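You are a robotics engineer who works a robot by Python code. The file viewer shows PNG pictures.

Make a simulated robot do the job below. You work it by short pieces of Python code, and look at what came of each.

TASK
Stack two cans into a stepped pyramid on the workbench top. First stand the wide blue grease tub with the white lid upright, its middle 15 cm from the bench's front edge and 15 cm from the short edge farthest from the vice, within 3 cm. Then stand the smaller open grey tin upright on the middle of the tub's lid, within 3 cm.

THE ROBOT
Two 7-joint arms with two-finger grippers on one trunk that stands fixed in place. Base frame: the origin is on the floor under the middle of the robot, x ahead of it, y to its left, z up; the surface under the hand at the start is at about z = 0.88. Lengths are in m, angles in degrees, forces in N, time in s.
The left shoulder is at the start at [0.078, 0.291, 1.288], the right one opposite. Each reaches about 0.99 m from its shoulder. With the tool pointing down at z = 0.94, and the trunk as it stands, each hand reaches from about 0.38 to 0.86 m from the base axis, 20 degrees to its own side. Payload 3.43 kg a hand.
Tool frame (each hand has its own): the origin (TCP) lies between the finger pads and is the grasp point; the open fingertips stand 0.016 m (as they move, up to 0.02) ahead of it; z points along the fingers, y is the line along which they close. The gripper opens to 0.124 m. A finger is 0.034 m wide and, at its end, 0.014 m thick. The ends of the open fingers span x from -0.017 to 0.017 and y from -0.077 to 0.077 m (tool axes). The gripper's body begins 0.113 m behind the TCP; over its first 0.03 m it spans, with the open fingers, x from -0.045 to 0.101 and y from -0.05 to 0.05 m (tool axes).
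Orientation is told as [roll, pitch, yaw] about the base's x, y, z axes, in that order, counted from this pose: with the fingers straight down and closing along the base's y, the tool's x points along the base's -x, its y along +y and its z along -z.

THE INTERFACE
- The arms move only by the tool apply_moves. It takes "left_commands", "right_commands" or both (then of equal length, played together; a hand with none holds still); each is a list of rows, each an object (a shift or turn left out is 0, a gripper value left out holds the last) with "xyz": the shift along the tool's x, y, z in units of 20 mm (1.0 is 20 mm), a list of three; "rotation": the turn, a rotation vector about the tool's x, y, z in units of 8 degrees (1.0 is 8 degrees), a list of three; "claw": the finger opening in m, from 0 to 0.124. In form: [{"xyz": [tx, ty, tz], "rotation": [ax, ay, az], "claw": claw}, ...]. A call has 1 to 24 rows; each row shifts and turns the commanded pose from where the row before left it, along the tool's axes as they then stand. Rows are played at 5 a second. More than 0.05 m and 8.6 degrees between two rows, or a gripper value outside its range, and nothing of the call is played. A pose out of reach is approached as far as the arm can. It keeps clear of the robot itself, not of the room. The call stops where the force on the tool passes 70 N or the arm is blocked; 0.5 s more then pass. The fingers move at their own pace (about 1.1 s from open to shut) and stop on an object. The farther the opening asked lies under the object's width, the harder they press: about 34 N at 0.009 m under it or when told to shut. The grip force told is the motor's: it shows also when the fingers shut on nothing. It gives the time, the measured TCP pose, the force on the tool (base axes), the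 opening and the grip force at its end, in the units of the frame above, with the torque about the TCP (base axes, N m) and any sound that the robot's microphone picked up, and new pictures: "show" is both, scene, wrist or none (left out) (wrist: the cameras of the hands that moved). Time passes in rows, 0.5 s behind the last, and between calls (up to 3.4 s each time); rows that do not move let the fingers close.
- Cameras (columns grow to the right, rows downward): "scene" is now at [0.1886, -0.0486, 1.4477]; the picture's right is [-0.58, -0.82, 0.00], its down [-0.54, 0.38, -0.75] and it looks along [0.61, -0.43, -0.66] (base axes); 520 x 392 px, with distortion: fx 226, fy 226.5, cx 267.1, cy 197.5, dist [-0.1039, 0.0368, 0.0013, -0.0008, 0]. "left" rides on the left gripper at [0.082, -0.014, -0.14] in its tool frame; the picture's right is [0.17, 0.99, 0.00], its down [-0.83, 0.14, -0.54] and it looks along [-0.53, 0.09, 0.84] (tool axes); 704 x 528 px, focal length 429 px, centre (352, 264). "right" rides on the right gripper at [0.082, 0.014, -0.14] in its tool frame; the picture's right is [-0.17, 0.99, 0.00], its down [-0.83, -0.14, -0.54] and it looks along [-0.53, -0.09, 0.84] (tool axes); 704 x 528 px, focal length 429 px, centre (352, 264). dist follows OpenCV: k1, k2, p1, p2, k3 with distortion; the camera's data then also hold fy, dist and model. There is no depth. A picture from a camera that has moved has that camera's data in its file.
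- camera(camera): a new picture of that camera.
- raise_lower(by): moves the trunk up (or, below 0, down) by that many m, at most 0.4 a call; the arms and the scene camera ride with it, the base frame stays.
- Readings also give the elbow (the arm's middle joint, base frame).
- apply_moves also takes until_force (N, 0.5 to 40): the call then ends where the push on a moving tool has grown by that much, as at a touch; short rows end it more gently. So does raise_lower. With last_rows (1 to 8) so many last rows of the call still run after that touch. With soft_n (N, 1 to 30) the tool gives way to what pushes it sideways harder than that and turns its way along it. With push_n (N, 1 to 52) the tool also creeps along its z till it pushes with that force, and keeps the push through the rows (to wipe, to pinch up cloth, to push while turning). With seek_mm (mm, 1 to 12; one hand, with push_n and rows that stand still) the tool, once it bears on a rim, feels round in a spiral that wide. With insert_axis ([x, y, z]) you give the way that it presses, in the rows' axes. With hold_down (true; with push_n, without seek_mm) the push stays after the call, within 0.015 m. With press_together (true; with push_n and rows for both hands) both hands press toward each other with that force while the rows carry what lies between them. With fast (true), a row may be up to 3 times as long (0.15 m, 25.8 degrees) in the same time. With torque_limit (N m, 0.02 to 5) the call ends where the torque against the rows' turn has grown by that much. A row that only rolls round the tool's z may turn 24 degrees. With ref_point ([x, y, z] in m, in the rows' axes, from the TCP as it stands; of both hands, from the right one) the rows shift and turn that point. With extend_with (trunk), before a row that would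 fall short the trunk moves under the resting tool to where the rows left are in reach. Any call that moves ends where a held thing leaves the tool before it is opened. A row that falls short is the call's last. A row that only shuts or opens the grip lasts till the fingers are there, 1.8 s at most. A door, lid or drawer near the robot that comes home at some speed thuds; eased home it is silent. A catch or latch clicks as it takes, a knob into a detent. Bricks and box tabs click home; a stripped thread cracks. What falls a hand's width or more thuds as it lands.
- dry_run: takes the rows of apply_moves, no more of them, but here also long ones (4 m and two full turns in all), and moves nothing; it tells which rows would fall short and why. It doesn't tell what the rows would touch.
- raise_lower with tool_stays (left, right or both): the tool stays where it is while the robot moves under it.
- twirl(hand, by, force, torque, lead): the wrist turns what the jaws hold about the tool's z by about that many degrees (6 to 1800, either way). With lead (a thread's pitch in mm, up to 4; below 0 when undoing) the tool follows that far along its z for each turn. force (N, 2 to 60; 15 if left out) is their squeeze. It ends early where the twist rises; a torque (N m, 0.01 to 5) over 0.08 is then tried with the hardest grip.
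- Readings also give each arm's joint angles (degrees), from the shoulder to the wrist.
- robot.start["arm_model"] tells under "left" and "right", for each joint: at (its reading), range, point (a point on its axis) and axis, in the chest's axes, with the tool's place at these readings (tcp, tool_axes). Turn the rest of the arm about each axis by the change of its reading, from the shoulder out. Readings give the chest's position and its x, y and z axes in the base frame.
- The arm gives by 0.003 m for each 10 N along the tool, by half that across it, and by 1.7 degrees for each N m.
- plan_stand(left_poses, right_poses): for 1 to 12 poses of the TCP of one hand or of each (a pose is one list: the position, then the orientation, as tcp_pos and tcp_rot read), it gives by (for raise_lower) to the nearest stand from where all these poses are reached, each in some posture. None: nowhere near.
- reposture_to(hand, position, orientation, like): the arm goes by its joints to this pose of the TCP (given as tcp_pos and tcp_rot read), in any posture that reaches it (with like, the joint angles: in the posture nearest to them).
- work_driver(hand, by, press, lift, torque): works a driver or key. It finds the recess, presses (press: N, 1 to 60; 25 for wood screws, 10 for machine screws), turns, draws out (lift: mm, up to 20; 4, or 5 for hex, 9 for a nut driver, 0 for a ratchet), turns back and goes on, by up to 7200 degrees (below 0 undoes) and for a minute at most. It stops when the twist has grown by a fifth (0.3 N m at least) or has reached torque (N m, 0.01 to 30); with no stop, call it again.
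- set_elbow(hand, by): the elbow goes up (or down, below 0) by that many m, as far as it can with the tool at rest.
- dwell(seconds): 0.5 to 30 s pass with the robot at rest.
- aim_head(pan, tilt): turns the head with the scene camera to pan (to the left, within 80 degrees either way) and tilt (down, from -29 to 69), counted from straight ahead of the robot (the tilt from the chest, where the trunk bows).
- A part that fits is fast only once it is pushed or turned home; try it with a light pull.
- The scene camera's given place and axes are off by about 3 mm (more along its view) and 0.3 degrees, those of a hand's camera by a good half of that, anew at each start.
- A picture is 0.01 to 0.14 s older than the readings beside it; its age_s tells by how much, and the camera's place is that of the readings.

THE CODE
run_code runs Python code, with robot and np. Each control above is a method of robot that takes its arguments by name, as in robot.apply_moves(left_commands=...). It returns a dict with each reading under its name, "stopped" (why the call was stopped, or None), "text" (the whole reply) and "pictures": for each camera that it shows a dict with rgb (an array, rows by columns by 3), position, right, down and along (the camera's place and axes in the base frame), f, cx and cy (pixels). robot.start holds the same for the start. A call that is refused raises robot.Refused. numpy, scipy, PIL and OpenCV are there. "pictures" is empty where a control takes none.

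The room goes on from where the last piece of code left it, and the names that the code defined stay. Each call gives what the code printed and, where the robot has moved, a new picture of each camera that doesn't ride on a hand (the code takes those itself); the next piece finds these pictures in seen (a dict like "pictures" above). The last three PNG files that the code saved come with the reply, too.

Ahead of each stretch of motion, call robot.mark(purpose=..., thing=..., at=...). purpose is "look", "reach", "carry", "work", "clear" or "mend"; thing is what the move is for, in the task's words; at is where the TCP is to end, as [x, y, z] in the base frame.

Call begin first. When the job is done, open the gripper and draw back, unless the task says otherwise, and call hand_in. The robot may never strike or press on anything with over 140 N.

Request:
begin()

```text
The code runs in /workdir/runs/start0.
t: 0.0
left_tcp_pos: [0.3547, -0.0065, 1.276]
left_tcp_rot: [-0.1, 0.2, 0.0]
left_ft_force: [0.3, 0.1, 0.0]
left_torque: [0.03, -0.01, -0.01]
left_width: 0.124
left_finger_force: 0.1
left_joint angles: [164.6, 3.9, -83.2, 106.0, -83.6, 47.2, -162.2]
left_elbow: [0.3392, 0.2845, 1.5704]
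right_tcp_pos: [0.3988, -0.4189, 1.1799]
right_tcp_rot: [0.0, 0.0, 0.0]
right_ft_force: [-1.4, -0.5, -0.2]
right_torque: [-0.02, 0.01, -0.01]
right_width: 0.1239
right_finger_force: 0.1
right_joint angles: [17.6, 130.8, 26.7, 128.4, -70.6, 37.7, 148.8]
right_elbow: [0.1521, -0.5763, 1.5407]
trunk travel left (down, up): [-0.444, 0.146]
chest position: [0.0597, -0.0005, 1.2984]
chest axes: [[0.8832, -0.0002, -0.4691], [0.0002, 1.0, 0.0], [0.4691, -0.0001, 0.8832]]
head pan, tilt: [-35.3, 41.5]
at 0 s; pictures: scene
```

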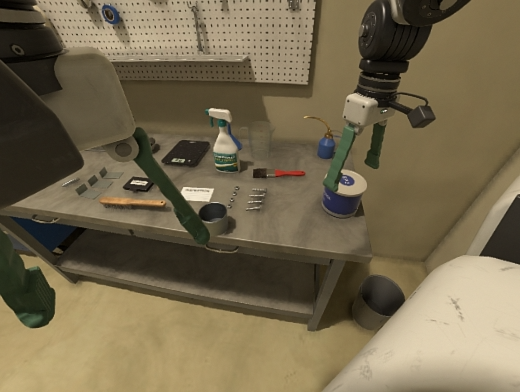

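```python
from PIL import Image
import cv2
print(robot.start.keys())
print(robot.start['text'])
def save(p,name,s=1):
    im=Image.fromarray(p['rgb'])
    if s!=1: im=im.resize((im.width*s,im.height*s),Image.LANCZOS)
    im.save(name)
P={}
for c in ['scene','left','right']:
    r=robot.camera(camera=c)
    p=r['pictures'][c]; P[c]=p
    print({k:v for k,v in p.items() if k!='rgb'})
    save(p,c+'.png',3 if c=='scene' else 2)
print(robot.start['arm_model'])
```

```text
dict_keys(['stopped', 'text', 't', 'left_tcp_pos', 'left_tcp_rot', 'left_ft_force', 'left_torque', 'left_width', 'left_finger_force', 'left_joint angles', 'left_elbow', 'right_tcp_pos', 'right_tcp_rot', 'right_ft_force', 'right_torque', 'right_width', 'right_finger_force', 'right_joint angles', 'right_elbow', 'trunk travel left (down, up)', 'chest position', 'chest axes', 'head pan, tilt', 'pictures', 'arm_model'])
t: 0.0
left_tcp_pos: [0.3547, -0.0065, 1.276]
left_tcp_rot: [-0.1, 0.2, 0.0]
left_ft_force: [0.3, 0.1, 0.0]
left_torque: [0.03, -0.01, -0.01]
left_width: 0.124
left_finger_force: 0.1
left_joint angles: [164.6, 3.9, -83.2, 106.0, -83.6, 47.2, -162.2]
left_elbow: [0.3392, 0.2845, 1.5704]
right_tcp_pos: [0.3988, -0.4189, 1.1799]
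right_tcp_rot: [0.0, 0.0, 0.0]
right_ft_force: [-1.4, -0.5, -0.2]
right_torque: [-0.02, 0.01, -0.01]
right_width: 0.1239
right_finger_force: 0.1
right_joint angles: [17.6, 130.8, 26.7, 128.4, -70.6, 37.7, 148.8]
right_elbow: [0.1521, -0.5763, 1.5407]
trunk travel left (down, up): [-0.444, 0.146]
chest position: [0.0597, -0.0005, 1.2984]
chest axes: [[0.8832, -0.0002, -0.4691], [0.0002, 1.0, 0.0], [0.4691, -0.0001, 0.8832]]
head pan, tilt: [-35.3, 41.5]
{'position': array([ 0.1886, -0.0486,  1.4477]), 'right': array([-0.5784, -0.8158,  0.    ]), 'down': array([-0.541 ,  0.3836, -0.7485]), 'along': array([ 0.6106, -0.4329, -0.6632]), 'f': 226.0, 'cx': 267.1, 'cy': 197.5, 'fy': 226.5, 'dist': array([-0.1039,  0.0368,  0.0013, -0.0008,  0.    ]), 'model': 'radial', 'age_s': 0.12}
{'position': array([ 0.2718, -0.0195,  1.4155]), 'right': array([-1.656e-01,  9.862e-01,  5.000e-04]), 'down': array([0.8316, 0.1394, 0.5375]), 'along': array([ 0.53  ,  0.0894, -0.8433]), 'f': 429.4, 'cx': 352.0, 'cy': 264.0, 'age_s': 0.119}
{'position': array([ 0.3173, -0.4039,  1.3192]), 'right': array([ 0.1661,  0.9861, -0.    ]), 'down': array([ 0.8303, -0.1398,  0.5396]), 'along': array([ 0.5321, -0.0896, -0.8419]), 'f': 429.4, 'cx': 352.0, 'cy': 264.0, 'age_s': 0.118}
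{'left': {'at': [164.61, 3.93, -83.17, 106.02, -83.65, 47.21, -162.18], 'range': [[-66.0, 170.0], [-23.0, 147.0], [-147.0, 147.0], [2.0, 144.0], [-84.0, 84.0], [-115.0, 115.0], [-172.0, 172.0]], 'point': [[0.02, 0.216, 0.0], [0.02, 0.291, 0.0], [0.0506, 0.2989, 0.111], [0.1188, 0.2856, 0.3733], [0.0805, 0.0119, 0.3565], [0.1555, -0.0061, 0.3346], [0.1813, -0.0062, 0.286]], 'axis': [[0.0, -1.0, 0.0], [-0.9641, 0.0, 0.2654], [-0.2647, -0.0686, -0.9619], [0.9595, -0.1187, -0.2556], [-0.2278, 0.2074, -0.9514], [0.2711, 0.9519, 0.1427], [-0.4682, 0.0009, 0.8836]], 'slides': [False, False, False, False, False, False, False], 'tcp': [0.2702, -0.0064, 0.1181], 'tool_axes': [[-0.8836, 0.0004, -0.4682], [0.0008, 1.0, -0.0006], [0.4682, -0.0009, -0.8836]]}, 'right': {'at': [17.65, 130.82, 26.7, 128.44, -70.57, 37.73, 148.75], 'range': [[-66.0, 170.0], [-23.0, 147.0], [-147.0, 147.0], [2.0, 144.0], [-84.0, 84.0], [-115.0, 115.0], [-172.0, 172.0]], 'point': [[0.02, -0.2161, 0.0], [0.02, -0.291, 0.0], [-0.0029, -0.3783, 0.0719], [-0.0322, -0.5728, 0.2588], [0.1727, -0.3933, 0.3079], [0.2396, -0.4188, 0.2716], [0.2654, -0.4188, 0.223]], 'axis': [[0.0, -1.0, 0.0], [-0.9529, 0.0, -0.3032], [-0.1982, -0.7568, 0.6229], [-0.6331, 0.584, 0.5081], [0.31, -0.4102, 0.8577], [0.4582, 0.8549, 0.2432], [0.4691, -0.0002, -0.8832]], 'slides': [False, False, False, False, False, False, False], 'tcp': [0.3545, -0.4189, 0.0552], 'tool_axes': [[-0.8832, 0.0, -0.4691], [0.0001, 1.0, -0.0002], [0.4691, -0.0002, -0.8832]]}}
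at 0 s; pictures: scene.png, left.png, right.png
```

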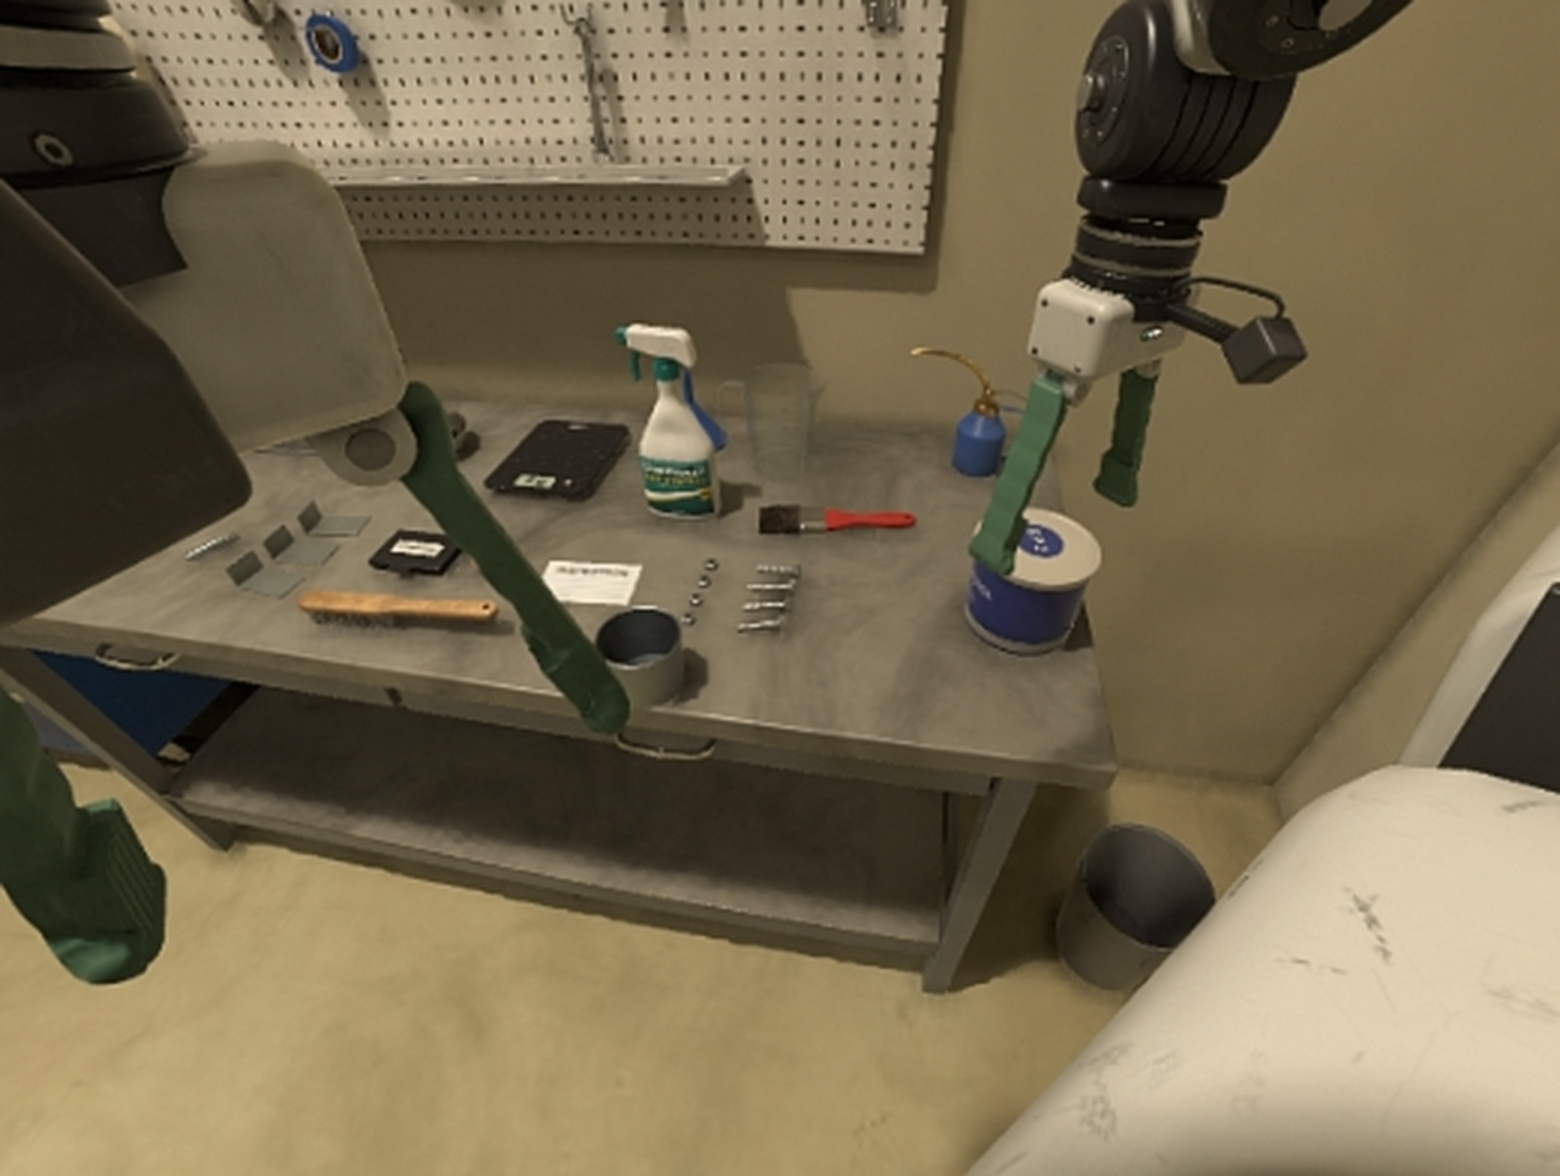

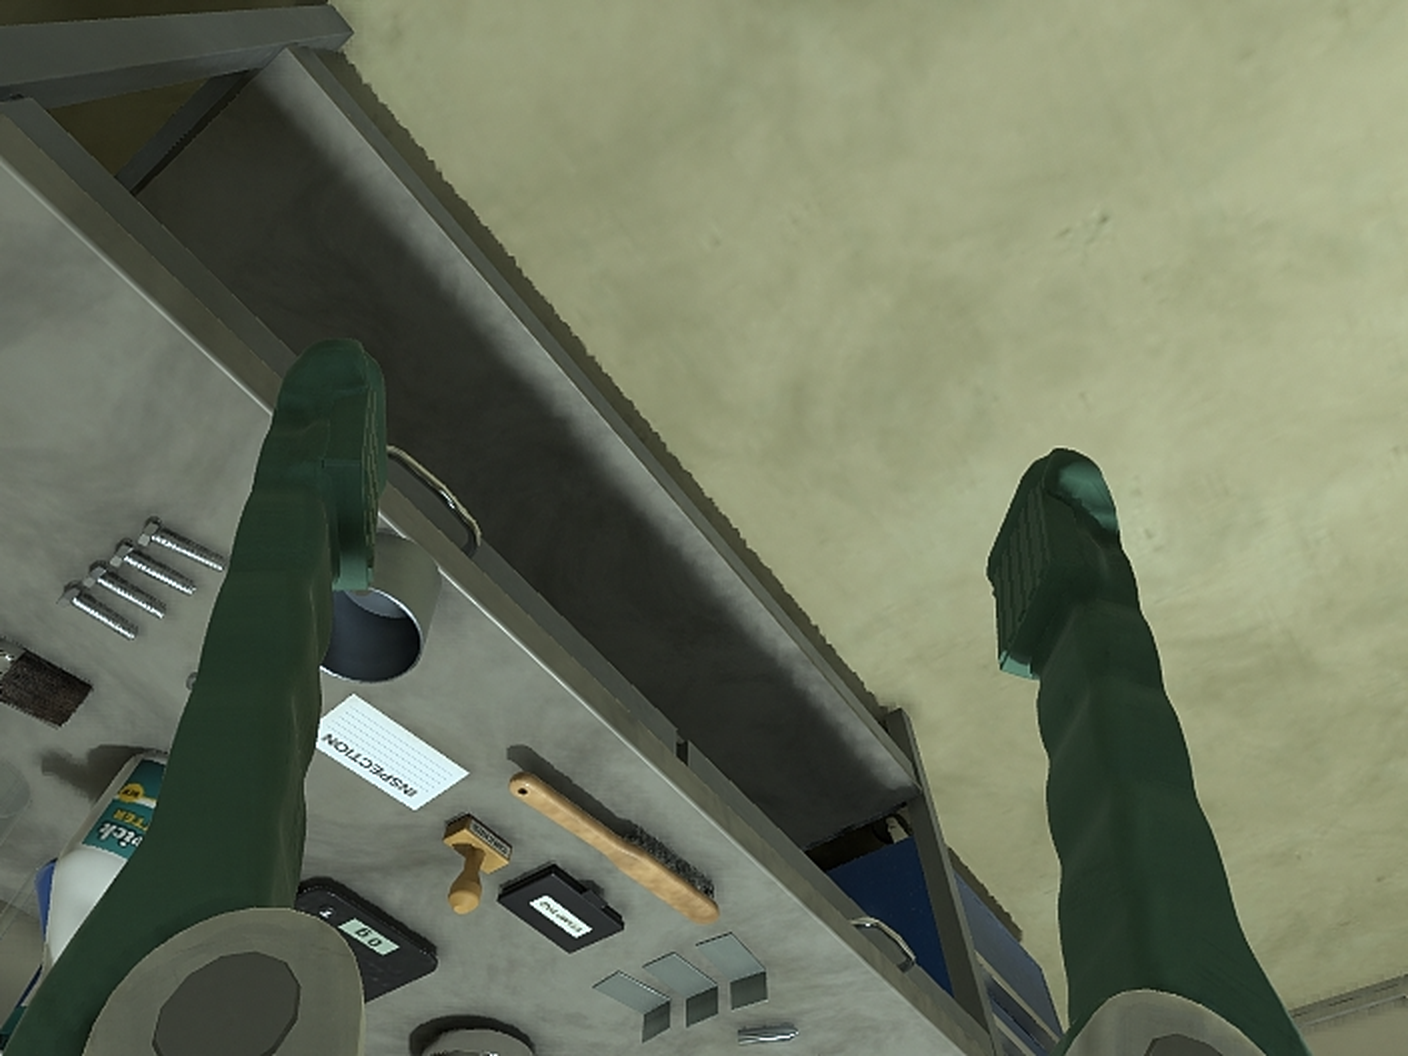

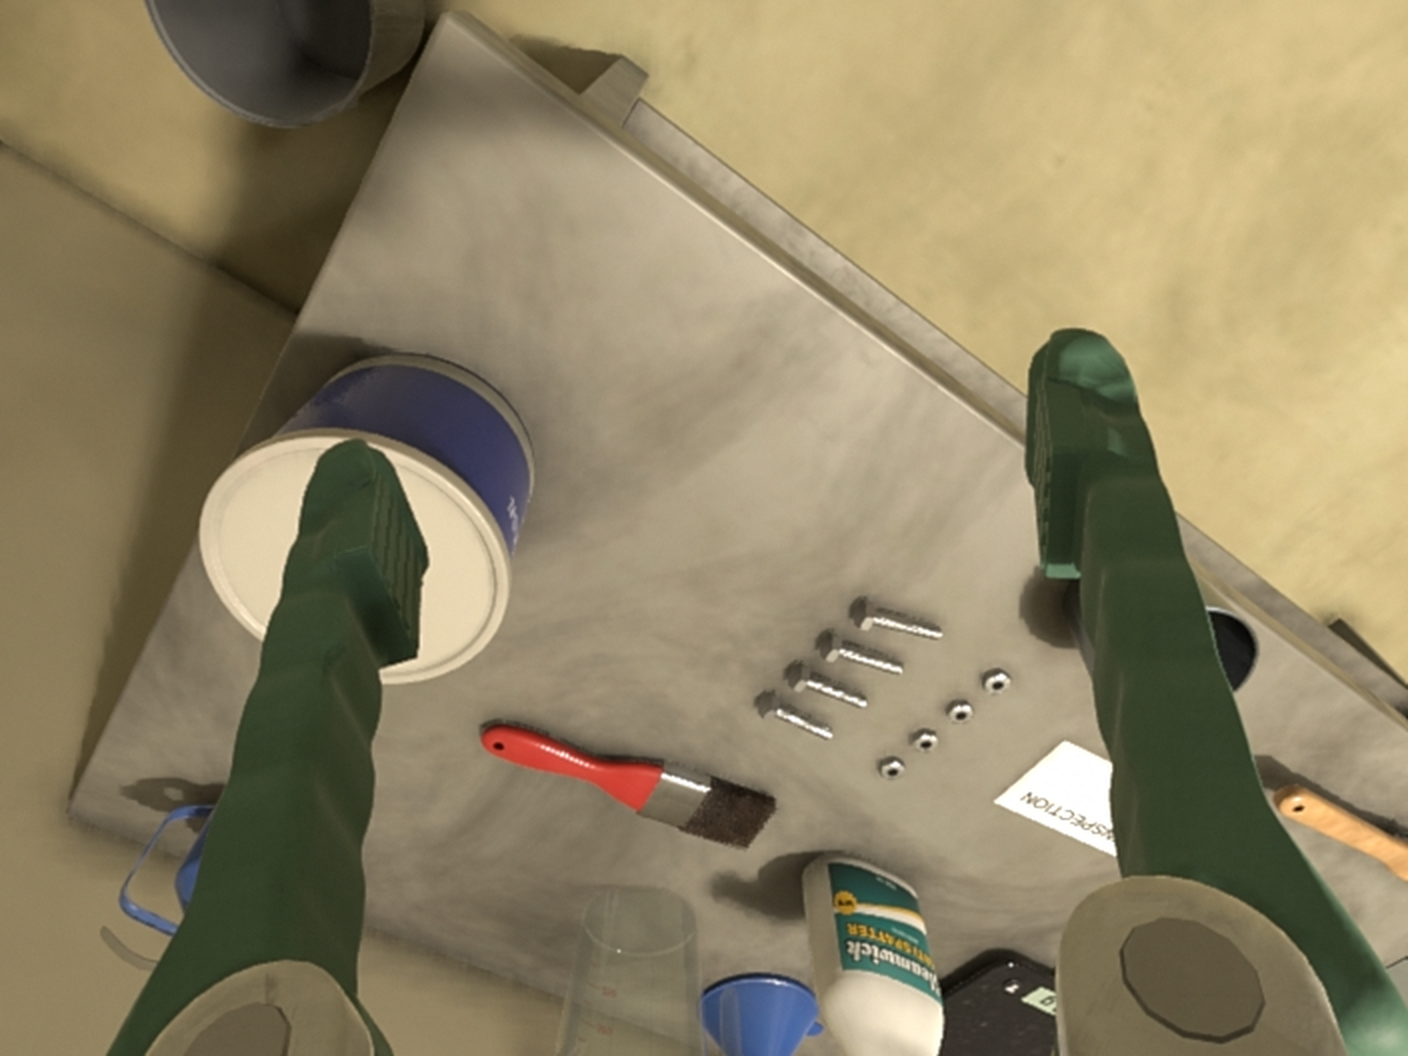

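```python
def ray(p,u,v):
    if 'dist' in p and p.get('dist') is not None:
        K=np.array([[p['f'],0,p['cx']],[0,p.get('fy',p['f']),p['cy']],[0,0,1]])
        xy=cv2.undistortPointsIter(np.array([[[u,v]]],float),K,np.array(p['dist'],float),None,None,(3,100,1e-9))[0,0]
    else:
        xy=np.array([(u-p['cx'])/p['f'],(v-p['cy'])/p['f']])
    d=np.array(p['right'])*xy[0]+np.array(p['down'])*xy[1]+np.array(p['along'])
    return np.array(p['position']),d/np.linalg.norm(d)
def onz(p,u,v,z):
    o,d=ray(p,u,v); return o+d*(z-o[2])/d[2]
def proj(p,X):
    X=np.atleast_2d(X)-np.array(p['position'])
    c=np.stack([X@np.array(p['right']),X@np.array(p['down']),X@np.array(p['along'])],1)
    if p.get('dist') is not None:
        K=np.array([[p['f'],0,p['cx']],[0,p.get('fy',p['f']),p['cy']],[0,0,1]])
        return cv2.projectPoints(c,np.zeros(3),np.zeros(3),K,np.array(p['dist'],float))[0][:,0]
    return np.stack([p['cx']+p['f']*c[:,0]/c[:,2],p['cy']+p['f']*c[:,1]/c[:,2]],1)
def tri(*obs):
    A=np.zeros((3,3));b=np.zeros(3);R=[]
    for p,u,v in obs:
        o,d=ray(p,u,v);M=np.eye(3)-np.outer(d,d);A+=M;b+=M@o;R.append((o,M))
    X=np.linalg.solve(A,b)
    return X,[round(float(np.linalg.norm(M@(X-o))),4) for o,M in R]
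def crop(p,box,s,name):
    im=Image.fromarray(p['rgb']).crop(box); im=im.resize((im.width*s,im.height*s),Image.BICUBIC); im.save(name)
np.set_printoptions(precision=4,suppress=True)
S,L,R=P['scene'],P['left'],P['right']
def s3(u,v): return (S,u/3-.5,v/3-.5)
def l2(u,v): return (L,u/2-.5,v/2-.5)
def r2(u,v): return (R,u/2-.5,v/2-.5)
print('brush hole',tri(s3(485,609),l2(523,791),r2(1298,807)))
print('red hole',tri(s3(908,519),r2(498,745)))
print('nut',tri(s3(689,619),r2(996,683)))
print('nut',tri(s3(712,564),r2(892,769)))
print('card',tri(s3(642,565),r2(994,801)))
print('card',tri(s3(629,605),r2(1063,741)))
print('card',tri(s3(551,561),l2(417,809)))
print('corner',tri(s3(1116,770),r2(441,17)))
for z in (0.88,):
    print('front',[onz(*r2(*q),z) for q in [(441,17),(700,210),(1020,443)]],[onz(*l2(*q),z) for q in [(0,160),(270,414),(600,722),(900,1000)]],[onz(*s3(*q),z) for q in [(1116,770),(800,728),(400,667),(100,627)]])
    print('side',[onz(*r2(*q),z) for q in [(441,17),(298,316),(190,550),(68,808)]],[onz(*s3(*q),z) for q in [(1116,770),(1095,660),(1055,470)]])
crop(S,(300,150,390,270),10,'a.png');crop(R,(80,160,290,360),6,'b.png');crop(S,(180,185,250,255),14,'c.png')
```

```text
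brush hole (array([ 0.8692, -0.0753,  0.9186]), [0.0006, 0.001, 0.0013])
red hole (array([ 0.7403, -0.6222,  0.8946]), [0.0011, 0.0011])
nut (array([ 0.7454, -0.2766,  0.8876]), [0.0007, 0.0007])
nut (array([ 0.8185, -0.3502,  0.8884]), [0.0015, 0.0015])
card (array([ 0.8732, -0.2751,  0.8844]), [0.0028, 0.0028])
card (array([ 0.8117, -0.2282,  0.886 ]), [0.001, 0.001])
card (array([ 0.965, -0.179,  0.877]), [0.0021, 0.0021])
corner (array([ 0.3131, -0.5193,  0.8836]), [0.0011, 0.0011])
front [array([ 0.312 , -0.5207,  0.88  ]), array([ 0.4111, -0.4222,  0.88  ]), array([ 0.5672, -0.2637,  0.88  ])] [array([ 0.4256, -0.4082,  0.88  ]), array([ 0.5657, -0.2703,  0.88  ]), array([ 0.8181, -0.0194,  0.88  ]), array([1.198 , 0.3611, 0.88  ])] [array([ 0.3149, -0.5217,  0.88  ]), array([ 0.5426, -0.2961,  0.88  ]), array([0.8781, 0.0357, 0.88  ]), array([1.1828, 0.3525, 0.88  ])]
side [array([ 0.312 , -0.5207,  0.88  ]), array([ 0.4287, -0.639 ,  0.88  ]), array([ 0.5573, -0.7666,  0.88  ]), array([ 0.7644, -0.9748,  0.88  ])] [array([ 0.3149, -0.5217,  0.88  ]), array([ 0.4217, -0.6292,  0.88  ]), array([ 0.7218, -0.9303,  0.88  ])]
at 0 s; pictures: a.png, b.png, c.png
```

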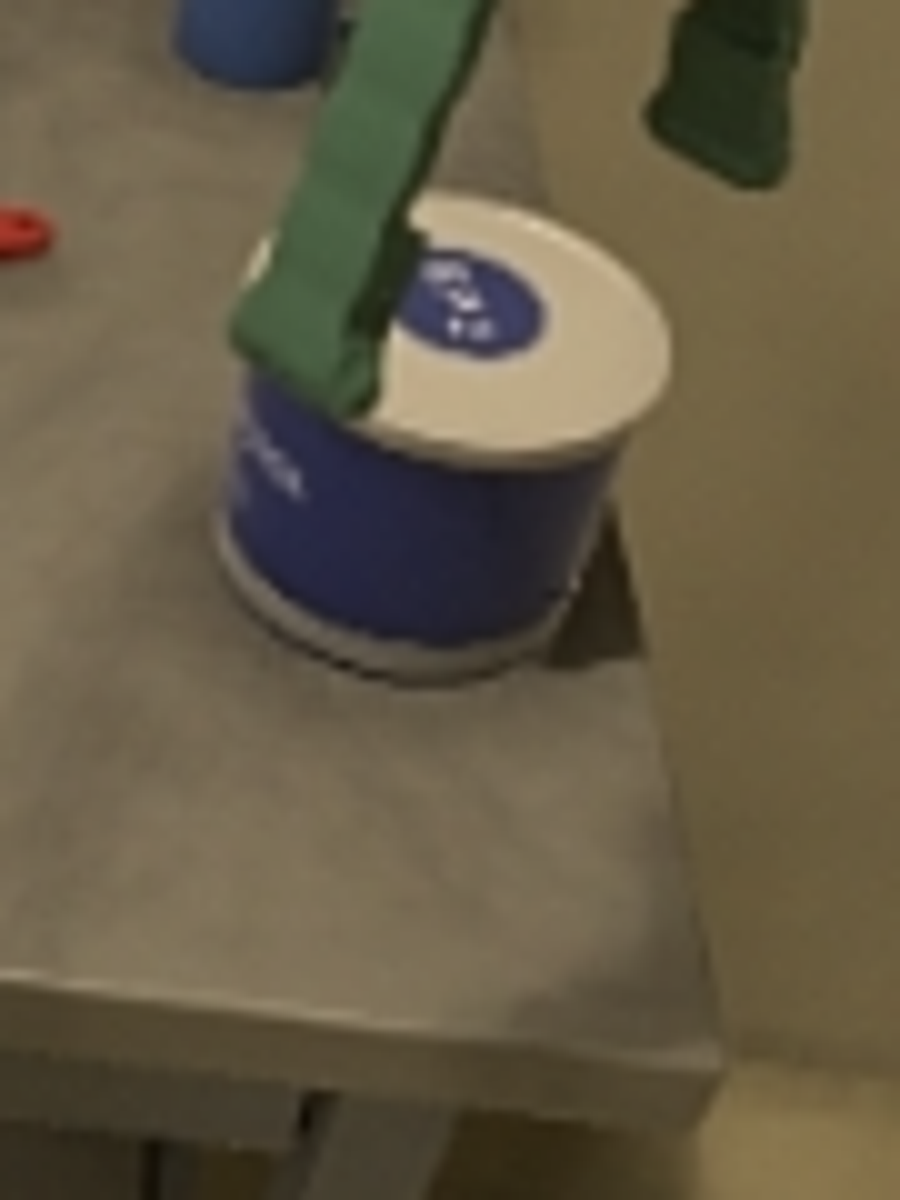

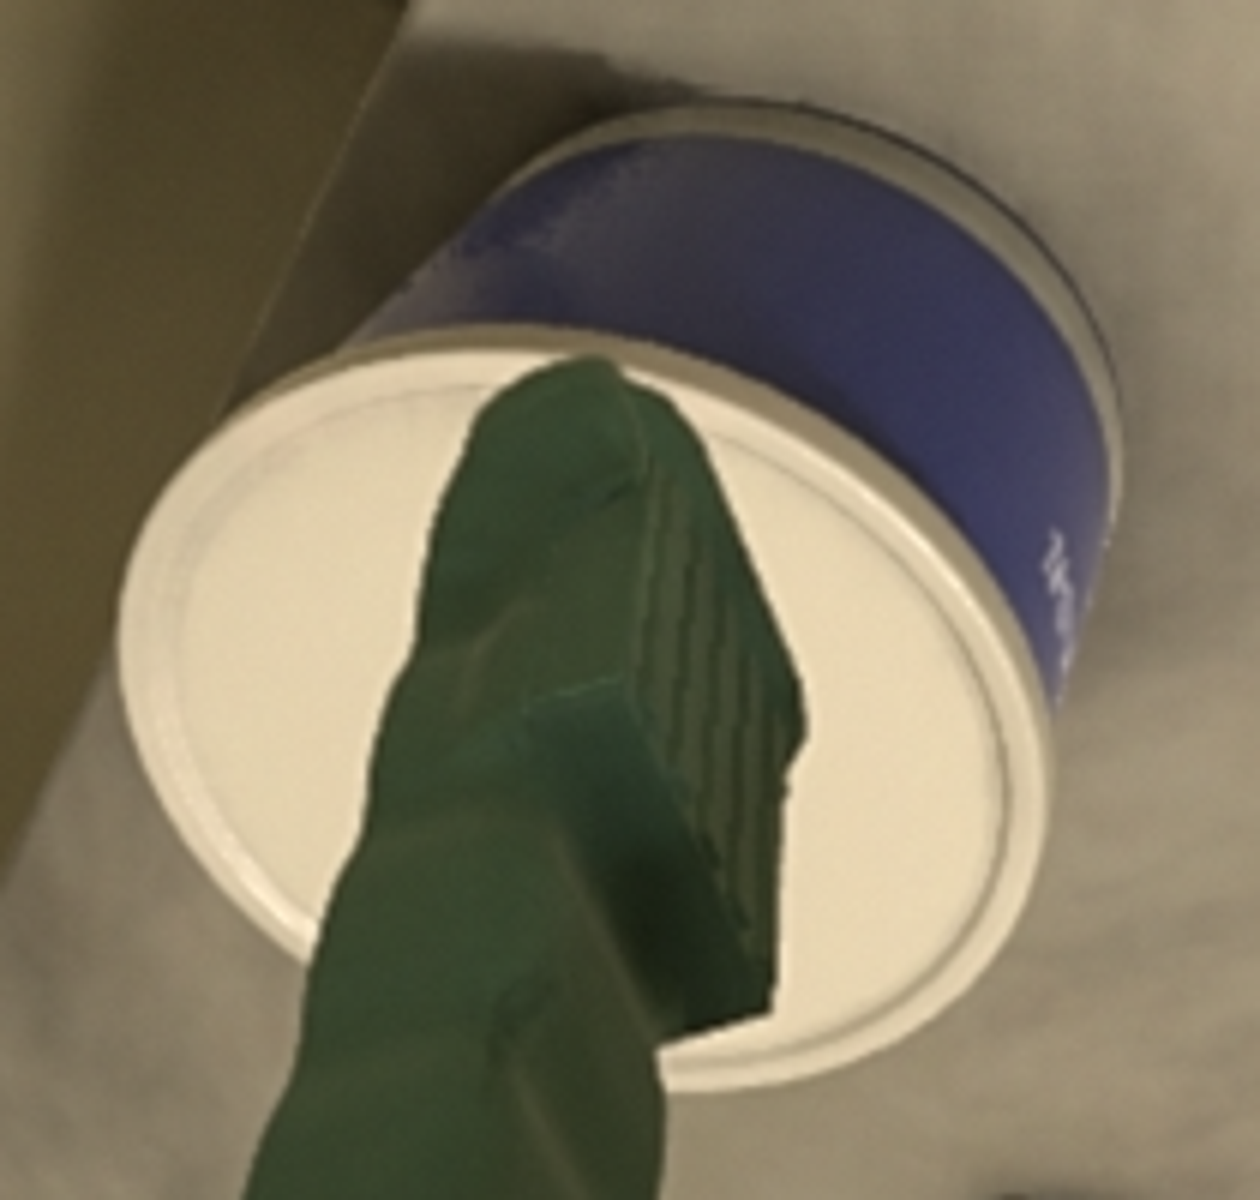

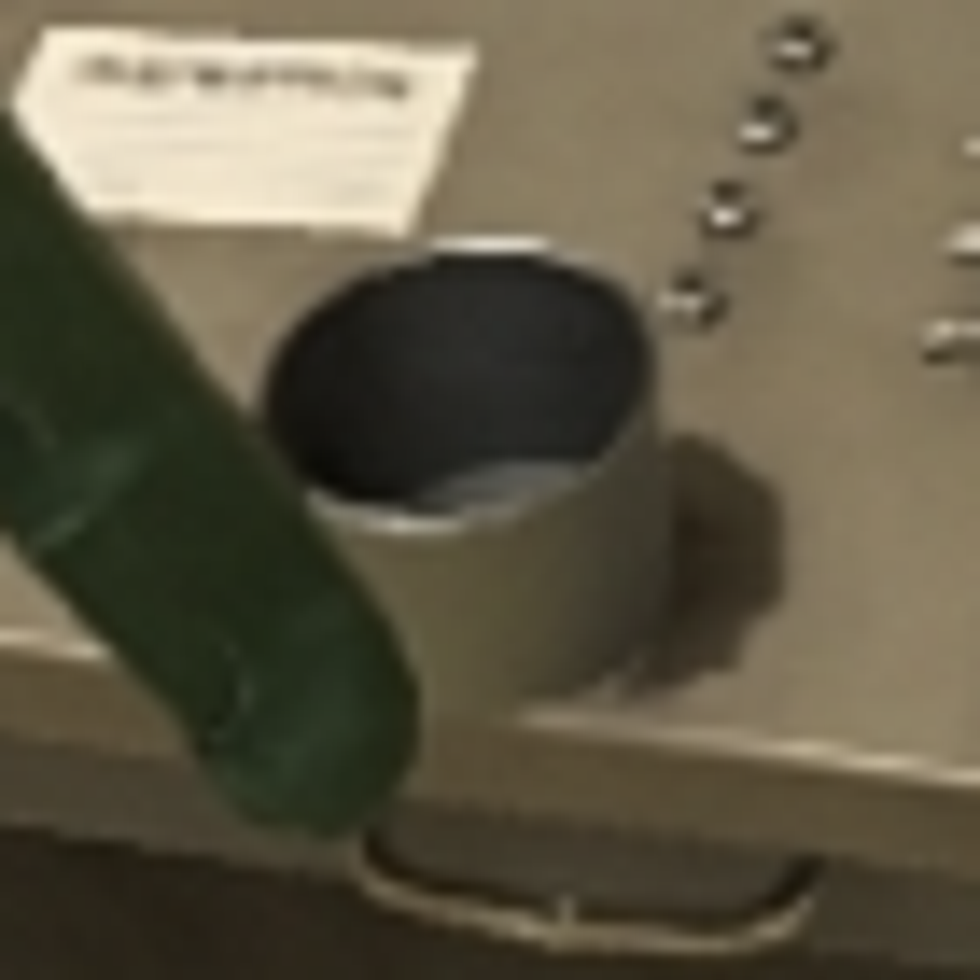

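```python
from scipy.optimize import least_squares
def cp(p,box,s,pts): return [(p,box[0]+u/s-.5,box[1]+v/s-.5) for u,v in pts]
def fitc(obs,x0,z=None):
    def f(x):
        zz=x[3] if z is None else z
        return [np.linalg.norm(onz(p,u,v,zz)[:2]-x[:2])-x[2] for p,u,v in obs]
    r=least_squares(f,x0 if z is None else x0[:3]); return r.x,np.std(r.fun)
lidR=cp(R,(80,160),6,[(120,620),(150,520),(230,425),(350,365),(480,348),(720,392),(860,475),(980,600),(1040,760),(1020,930),(900,1040),(700,1092),(290,955),(190,850),(135,730)])
lidS=cp(S,(300,150),10,[(430,192),(520,207),(610,255),(668,340),(630,410),(530,447),(440,440),(385,420),(250,270)])
print('lid',fitc(lidR+lidS,[.5,-.63,.06,.97]))
botR=cp(R,(80,160),6,[(520,170),(620,115),(740,100),(860,125),(980,195),(1070,300),(1120,420)])
botS=cp(S,(300,150),10,[(215,540),(260,610),(340,660),(430,677),(510,660),(565,610)])
print('bot',fitc(botR+botS,[.5,-.63,.06,.88]),fitc(botR,[.5,-.63,.06,.88],.882),fitc(botS,[.5,-.63,.06,.88],.882))
tinS=cp(S,(180,185),14,[(262,400),(300,320),(390,258),(490,240),(590,262),(655,340),(635,420),(560,490),(430,530),(330,512)])
crop(L,(145,250,245,350),10,'a.png');crop(R,(500,270,650,370),8,'b.png')
```

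```text
lid (array([ 0.5125, -0.5932,  0.0675,  1.0076]), np.float64(0.0015998706547772634))
bot (array([ 0.516 , -0.5973,  0.0638,  0.8974]), np.float64(0.00120548629282649)) (array([ 0.5199, -0.6037,  0.0641]), np.float64(0.0004340560357391076)) (array([ 0.5263, -0.6116,  0.065 ]), np.float64(0.0005077991039311769))
at 0 s; pictures: a.png, b.png
```

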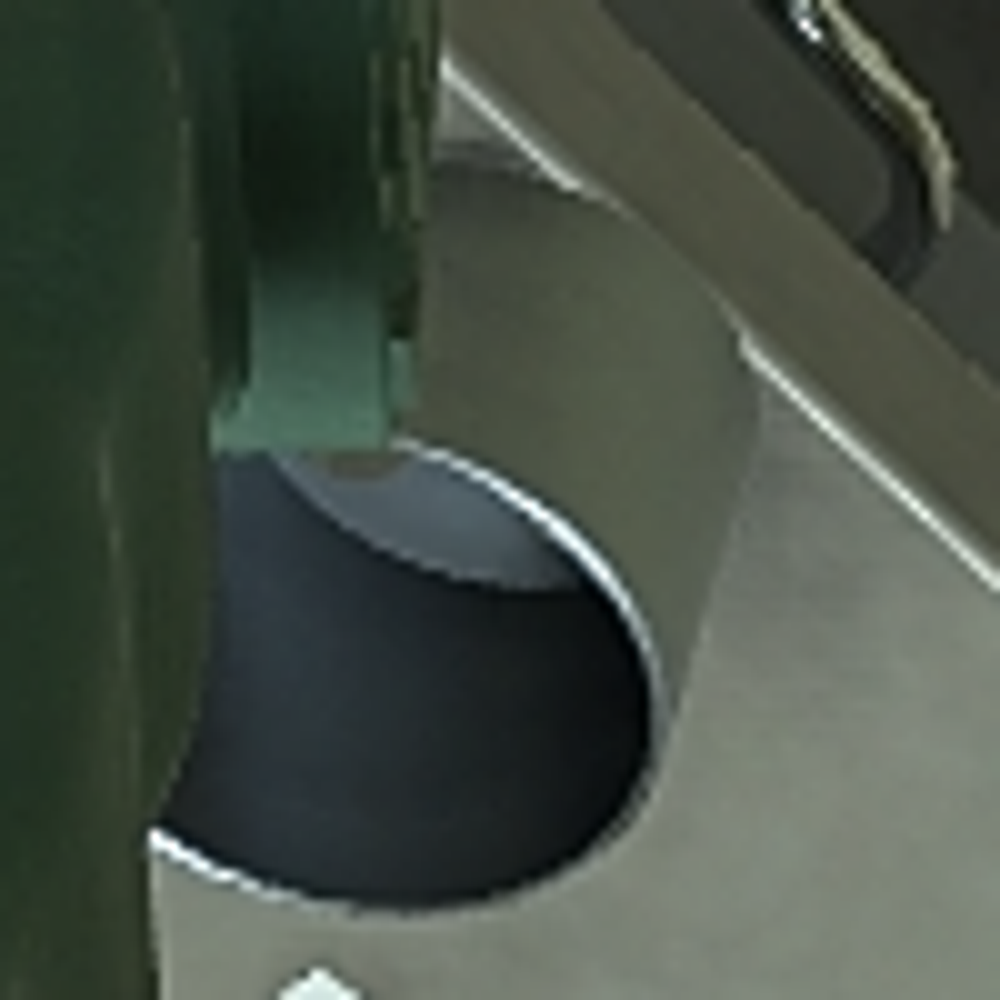

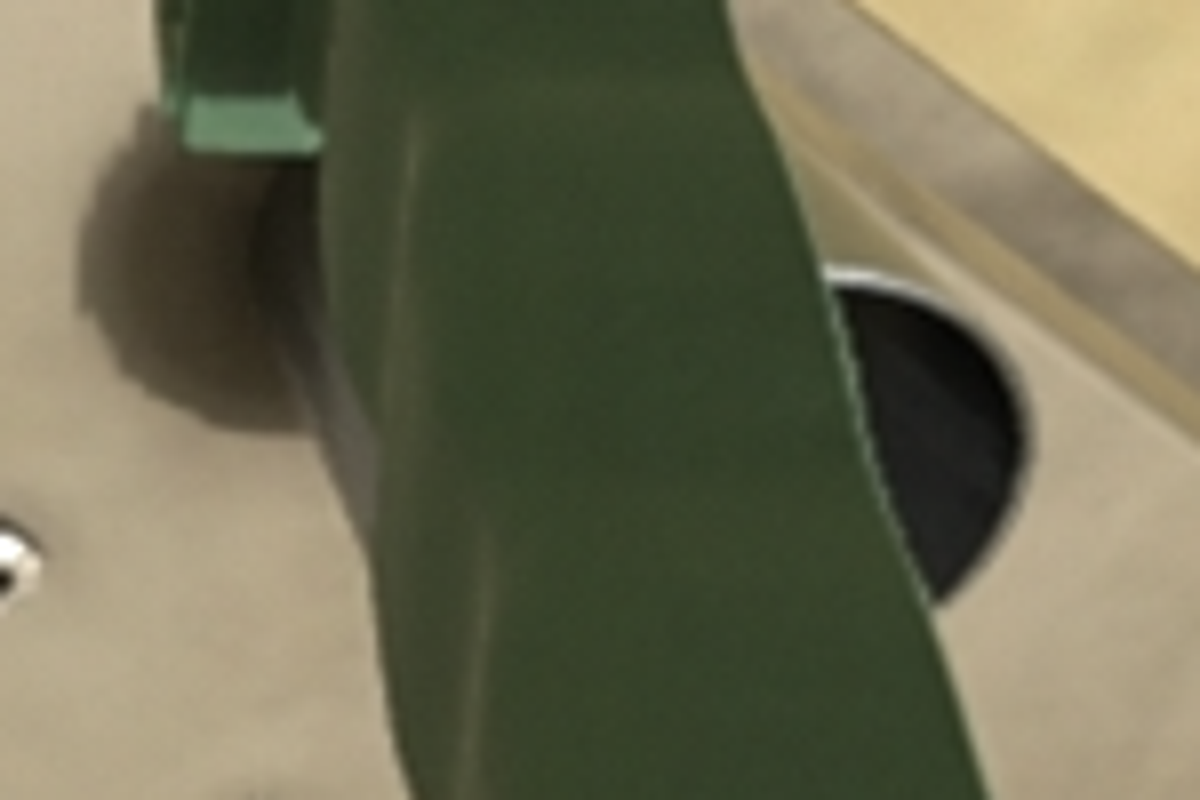

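```python
tinL=cp(L,(145,250),10,[(400,438),(500,478),(590,555),(650,650),(665,750),(620,840),(520,898),(400,915),(280,895),(160,850)])
tinR=cp(R,(500,270),8,[(830,266),(920,285),(1000,345),(1035,430),(1010,520),(945,603)])
print('tin rim all',fitc(tinL+tinR+tinS,[.68,-.2,.04,.97]))
print('tin rim LR',fitc(tinL+tinR,[.68,-.2,.04,.97]))
tinLb=cp(L,(145,250),10,[(440,165),(520,172),(600,200),(680,255),(740,335),(762,410)])
for z in (.875,.88,.885): print('tin bottom',z,fitc(tinLb,[.68,-.2,.04],z))
for z in (.95,.96,.97,.98): print(z,fitc(tinL,[.68,-.2,.04],z),fitc(tinS,[.68,-.2,.04],z))
for z in (.985,.99,.995,1.0): print(z,fitc(lidR,[.5,-.6,.07],z),fitc(lidS,[.5,-.6,.07],z))
for z in (.875,.88,.885): print(z,fitc(botR,[.5,-.6,.07],z))
crop(S,(0,110,180,240),7,'a.png')
```

```text
tin rim all (array([ 0.6904, -0.195 ,  0.045 ,  0.9507]), np.float64(0.0012845066464218097))
tin rim LR (array([ 0.6902, -0.1955,  0.0456,  0.9499]), np.float64(0.0009325755780355191))
tin bottom 0.875 (array([ 0.6948, -0.1956,  0.0402]), np.float64(0.00014329198541763603))
tin bottom 0.88 (array([ 0.6909, -0.194 ,  0.0398]), np.float64(0.0001419664351354619))
tin bottom 0.885 (array([ 0.687 , -0.1923,  0.0394]), np.float64(0.0001406408848540372))
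0.95 (array([ 0.6911, -0.1946,  0.0449]), np.float64(0.0004446415024073759)) (array([ 0.6925, -0.1958,  0.0446]), np.float64(0.0007879004485256963))
0.96 (array([ 0.6821, -0.1909,  0.044 ]), np.float64(0.00043508959043302717)) (array([ 0.6824, -0.1928,  0.0437]), np.float64(0.0007720696177334565))
0.97 (array([ 0.6731, -0.1871,  0.043 ]), np.float64(0.0004255376784586455)) (array([ 0.6723, -0.1899,  0.0428]), np.float64(0.0007562387869413167))
0.98 (array([ 0.6641, -0.1833,  0.042 ]), np.float64(0.000415985766484243)) (array([ 0.6621, -0.1869,  0.0419]), np.float64(0.0007404079561494764))
0.985 (array([ 0.525 , -0.6071,  0.072 ]), np.float64(0.0004316683000562713)) (array([ 0.5322, -0.6201,  0.0717]), np.float64(0.0011442256691689922))
0.99 (array([ 0.5219, -0.604 ,  0.0709]), np.float64(0.0004252100669616048)) (array([ 0.5285, -0.614 ,  0.071 ]), np.float64(0.0011318610088144217))
0.995 (array([ 0.5188, -0.601 ,  0.0699]), np.float64(0.000418751833866765)) (array([ 0.5248, -0.6078,  0.0702]), np.float64(0.0011194963484601123))
1.0 (array([ 0.5157, -0.598 ,  0.0688]), np.float64(0.00041229360077171893)) (array([ 0.5211, -0.6016,  0.0694]), np.float64(0.0011071316881059695))
0.875 (array([ 0.5232, -0.6069,  0.0651]), np.float64(0.00044100569779944687))
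0.88 (array([ 0.5209, -0.6046,  0.0644]), np.float64(0.0004360416534706049))
0.885 (array([ 0.5185, -0.6024,  0.0637]), np.float64(0.0004310776091446771))
at 0 s; pictures: a.png
```

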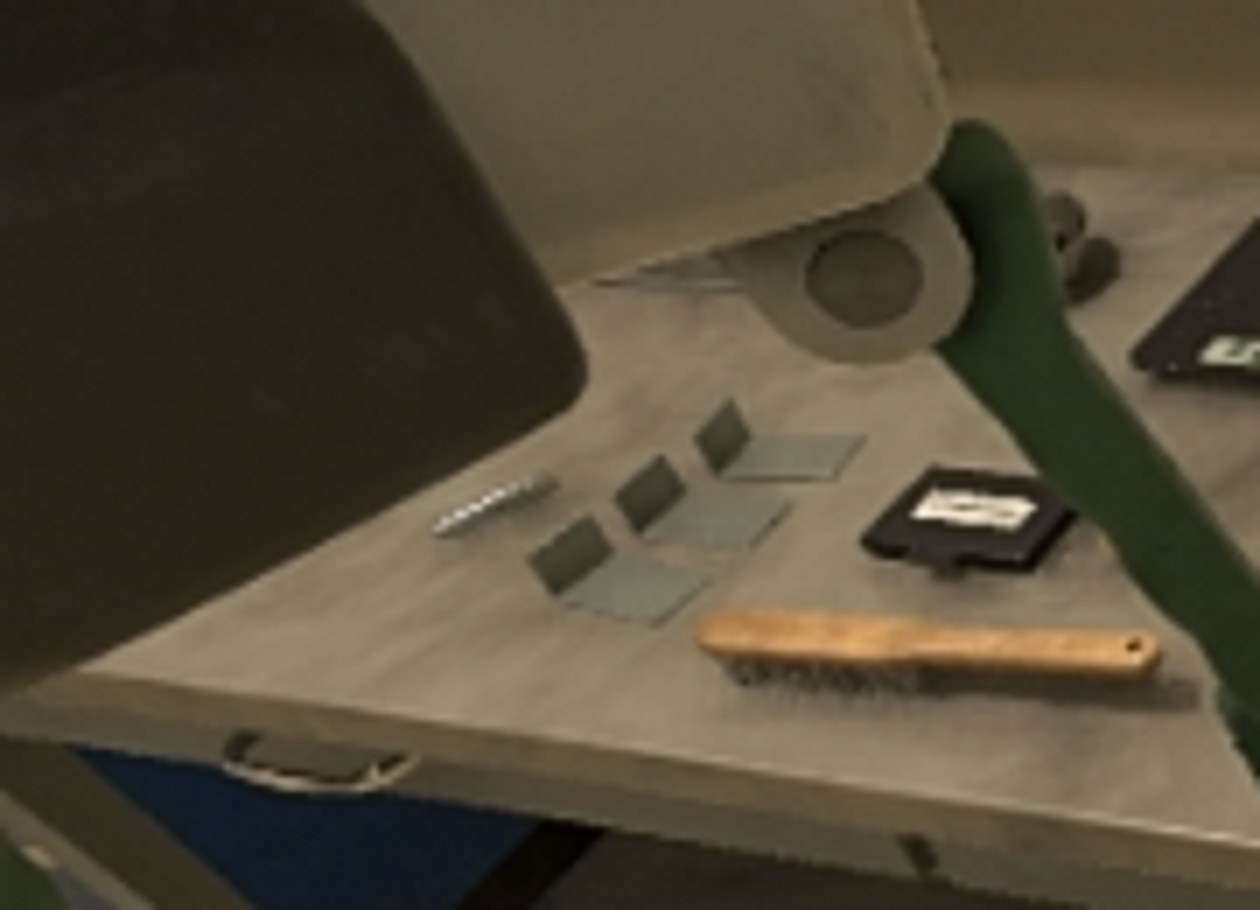

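```python
from scipy.spatial.transform import Rotation as Rot, Slerp
R0=np.diag([-1.,1,-1])
def RM(rpy): return Rot.from_euler('xyz',rpy,degrees=True).as_matrix()@R0
def rows_from(p0,M0,poses):
    rows=[];p=np.array(p0,float);M=M0
    for q,N,c in poses:
        row={'xyz':(M.T@(np.array(q)-p)/0.02).tolist(),'rotation':(np.degrees(Rot.from_matrix(M.T@N).as_rotvec())/8).tolist()}
        if c is not None: row['claw']=float(c)
        rows.append(row);p=np.array(q,float);M=N
    return rows
def bez(ctrl,t):
    c=[np.array(x,float) for x in ctrl]
    while len(c)>1: c=[(1-t)*a+t*b for a,b in zip(c[:-1],c[1:])]
    return c[0]
def ease(n,a=.25):
    t=(np.arange(n)+.5)/n; v=np.minimum(1,np.minimum(t,1-t)/a); return np.cumsum(v)/v.sum()
def path(ctrl,M0,M1,n,claw=None,rspan=(0,1)):
    T=np.linspace(0,1,400);B=np.array([bez(ctrl,t) for t in T]);s=np.r_[0,np.cumsum(np.linalg.norm(np.diff(B,axis=0),axis=1))];s/=s[-1]
    sl=Slerp([0,1],Rot.from_matrix([M0,M1]));out=[]
    for e in ease(n):
        out.append((bez(ctrl,np.interp(e,s,T)),sl(np.clip((e-rspan[0])/(rspan[1]-rspan[0]),0,1)).as_matrix(),claw))
    return out
def chk(rows): print('n',len(rows),'max step',max(np.linalg.norm(r['xyz']) for r in rows)*.02,'max turn',max(np.linalg.norm(r['rotation']) for r in rows)*8)
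# bench edges
fr=np.array([[.312,-.5207],[.4111,-.4222],[.5672,-.2637],[.4256,-.4082],[.5657,-.2703],[.8181,-.0194],[1.198,.3611],[.3149,-.5217],[.5426,-.2961],[.8781,.0357]])
sd=np.array([[.312,-.5207],[.4287,-.639],[.5573,-.7666],[.7644,-.9748],[.3149,-.5217],[.4217,-.6292],[.7218,-.9303]])
ea=np.array([1,1])/2**.5; eb=np.array([1,-1])/2**.5
a0=(sd@ea).mean(); b0=(fr@eb).mean(); print(sd@ea,fr@eb)
def bench(p): return (np.array(p)[:2]@ea-a0,np.array(p)[:2]@eb-b0)
G=ea*(a0+.15)+eb*(b0+.15); C0=np.array([.521,-.604]); print('goal',G,'tub',bench(C0))
print('oil can',onz(*s3(976,463),.88),'room corner',bench(onz(*s3(1272,787),0)),'far leg',bench(onz(*s3(222,848),0)),'near leg',bench(onz(*s3(935,992),0)))
d=(G-C0)/np.linalg.norm(G-C0); yaw=np.degrees(np.arctan2(d[1],d[0])); print(d,yaw)
st=robot.start
p0=np.array(st['right_tcp_pos']);M0=RM(st['right_tcp_rot']);M1=RM([0,-20,yaw])
pre=np.r_[C0-.11*d,.925]
ps=path([p0,[.47,-.62,1.17],[pre[0],pre[1]-.04,1.13],pre],M0,M1,20,claw=.062,rspan=(0,.85))
for q,_,_ in ps: print(q,round(np.linalg.norm(q[:2]-C0),3))
rows=rows_from(p0,M0,ps);chk(rows)
print(robot.dry_run(right_commands=rows_from(p0,M0,ps+[(np.r_[G-.079*d,.925],M1,None)]))['text'])
```

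```text
[-0.1476 -0.1487 -0.148  -0.1488 -0.1462 -0.1467 -0.1474] [0.5888 0.5892 0.5875 0.5896 0.5911 0.5922 0.5918 0.5916 0.5931 0.5957]
goal [ 0.5257 -0.5223] tub (np.float64(0.08894393154782218), np.float64(0.2044387125766547))
oil can [ 0.8107 -0.8375  0.88  ] room corner (np.float64(-0.7769028551081654), np.float64(0.6630529573364494)) far leg (np.float64(1.7274104471135994), np.float64(0.06460142910328126)) near leg (np.float64(0.0633990502188486), np.float64(0.06308004511396559))
[0.0572 0.9984] 86.72078263777719
[ 0.3999 -0.422   1.1797] 0.219
[ 0.4031 -0.4311  1.1793] 0.209
[ 0.4085 -0.4464  1.1783] 0.194
[ 0.416  -0.4677  1.1767] 0.172
[ 0.4257 -0.4951  1.1741] 0.145
[ 0.4364 -0.5255  1.1701] 0.115
[ 0.447  -0.5557  1.1647] 0.088
[ 0.4576 -0.5854  1.1574] 0.066
[ 0.468  -0.6145  1.1476] 0.054
[ 0.4781 -0.6424  1.1345] 0.058
[ 0.4877 -0.668   1.1172] 0.072
[ 0.4963 -0.6898  1.0948] 0.089
[ 0.5033 -0.7061  1.0678] 0.104
[ 0.5085 -0.7162  1.0374] 0.113
[ 0.5118 -0.7205  1.0055] 0.117
[ 0.5136 -0.7205  0.9764] 0.117
[ 0.5144 -0.7184  0.9538] 0.115
[ 0.5146 -0.7161  0.9378] 0.112
[ 0.5147 -0.7144  0.9282] 0.111
[ 0.5147 -0.7138  0.925 ] 0.11
n 20 max step 0.03242948573058926 max turn 6.945013581073064
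every row is in reach
at 0 s; pictures: scene
```

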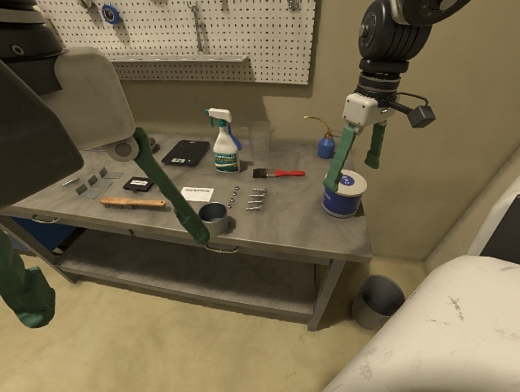

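```python
robot.mark(purpose='reach',thing='wide blue grease tub',at=pre.tolist())
r=robot.apply_moves(right_commands=rows,show='both')
print(r['text'])
R1=r['pictures']['right'];S1=r['pictures']['scene']
save(R1,'a.png',2);crop(S1,(260,80,460,280),6,'b.png')
```

```text
t: 4.5
left_tcp_pos: [0.3547, -0.0065, 1.276]
left_tcp_rot: [-0.1, 0.2, 0.0]
left_ft_force: [-0.2, 0.1, 0.2]
left_torque: [-0.02, -0.01, 0.0]
left_width: 0.124
left_finger_force: 0.0
left_joint angles: [164.7, 3.9, -83.1, 106.0, -83.7, 47.3, -162.2]
left_elbow: [0.3392, 0.2845, 1.5704]
right_tcp_pos: [0.5157, -0.7135, 0.9257]
right_tcp_rot: [0.0, -20.1, 86.6]
right_ft_force: [-0.7, -0.4, 0.0]
right_torque: [-0.03, 0.0, -0.02]
right_width: 0.0619
right_finger_force: 0.0
right_joint angles: [-37.3, 124.0, 6.2, 55.2, -27.2, 62.4, 22.2]
right_elbow: [0.2899, -0.6088, 1.3477]
right joints allow a turn about the tool's z of: [200.0, -280.0]
trunk travel left (down, up): [-0.444, 0.146]
chest position: [0.0598, -0.0005, 1.2979]
chest axes: [[0.8829, 0.0, -0.4696], [0.0, 1.0, 0.0], [0.4696, 0.0, 0.8829]]
head pan, tilt: [-35.3, 41.5]
at 4 s; pictures: scene, a.png, b.png
```

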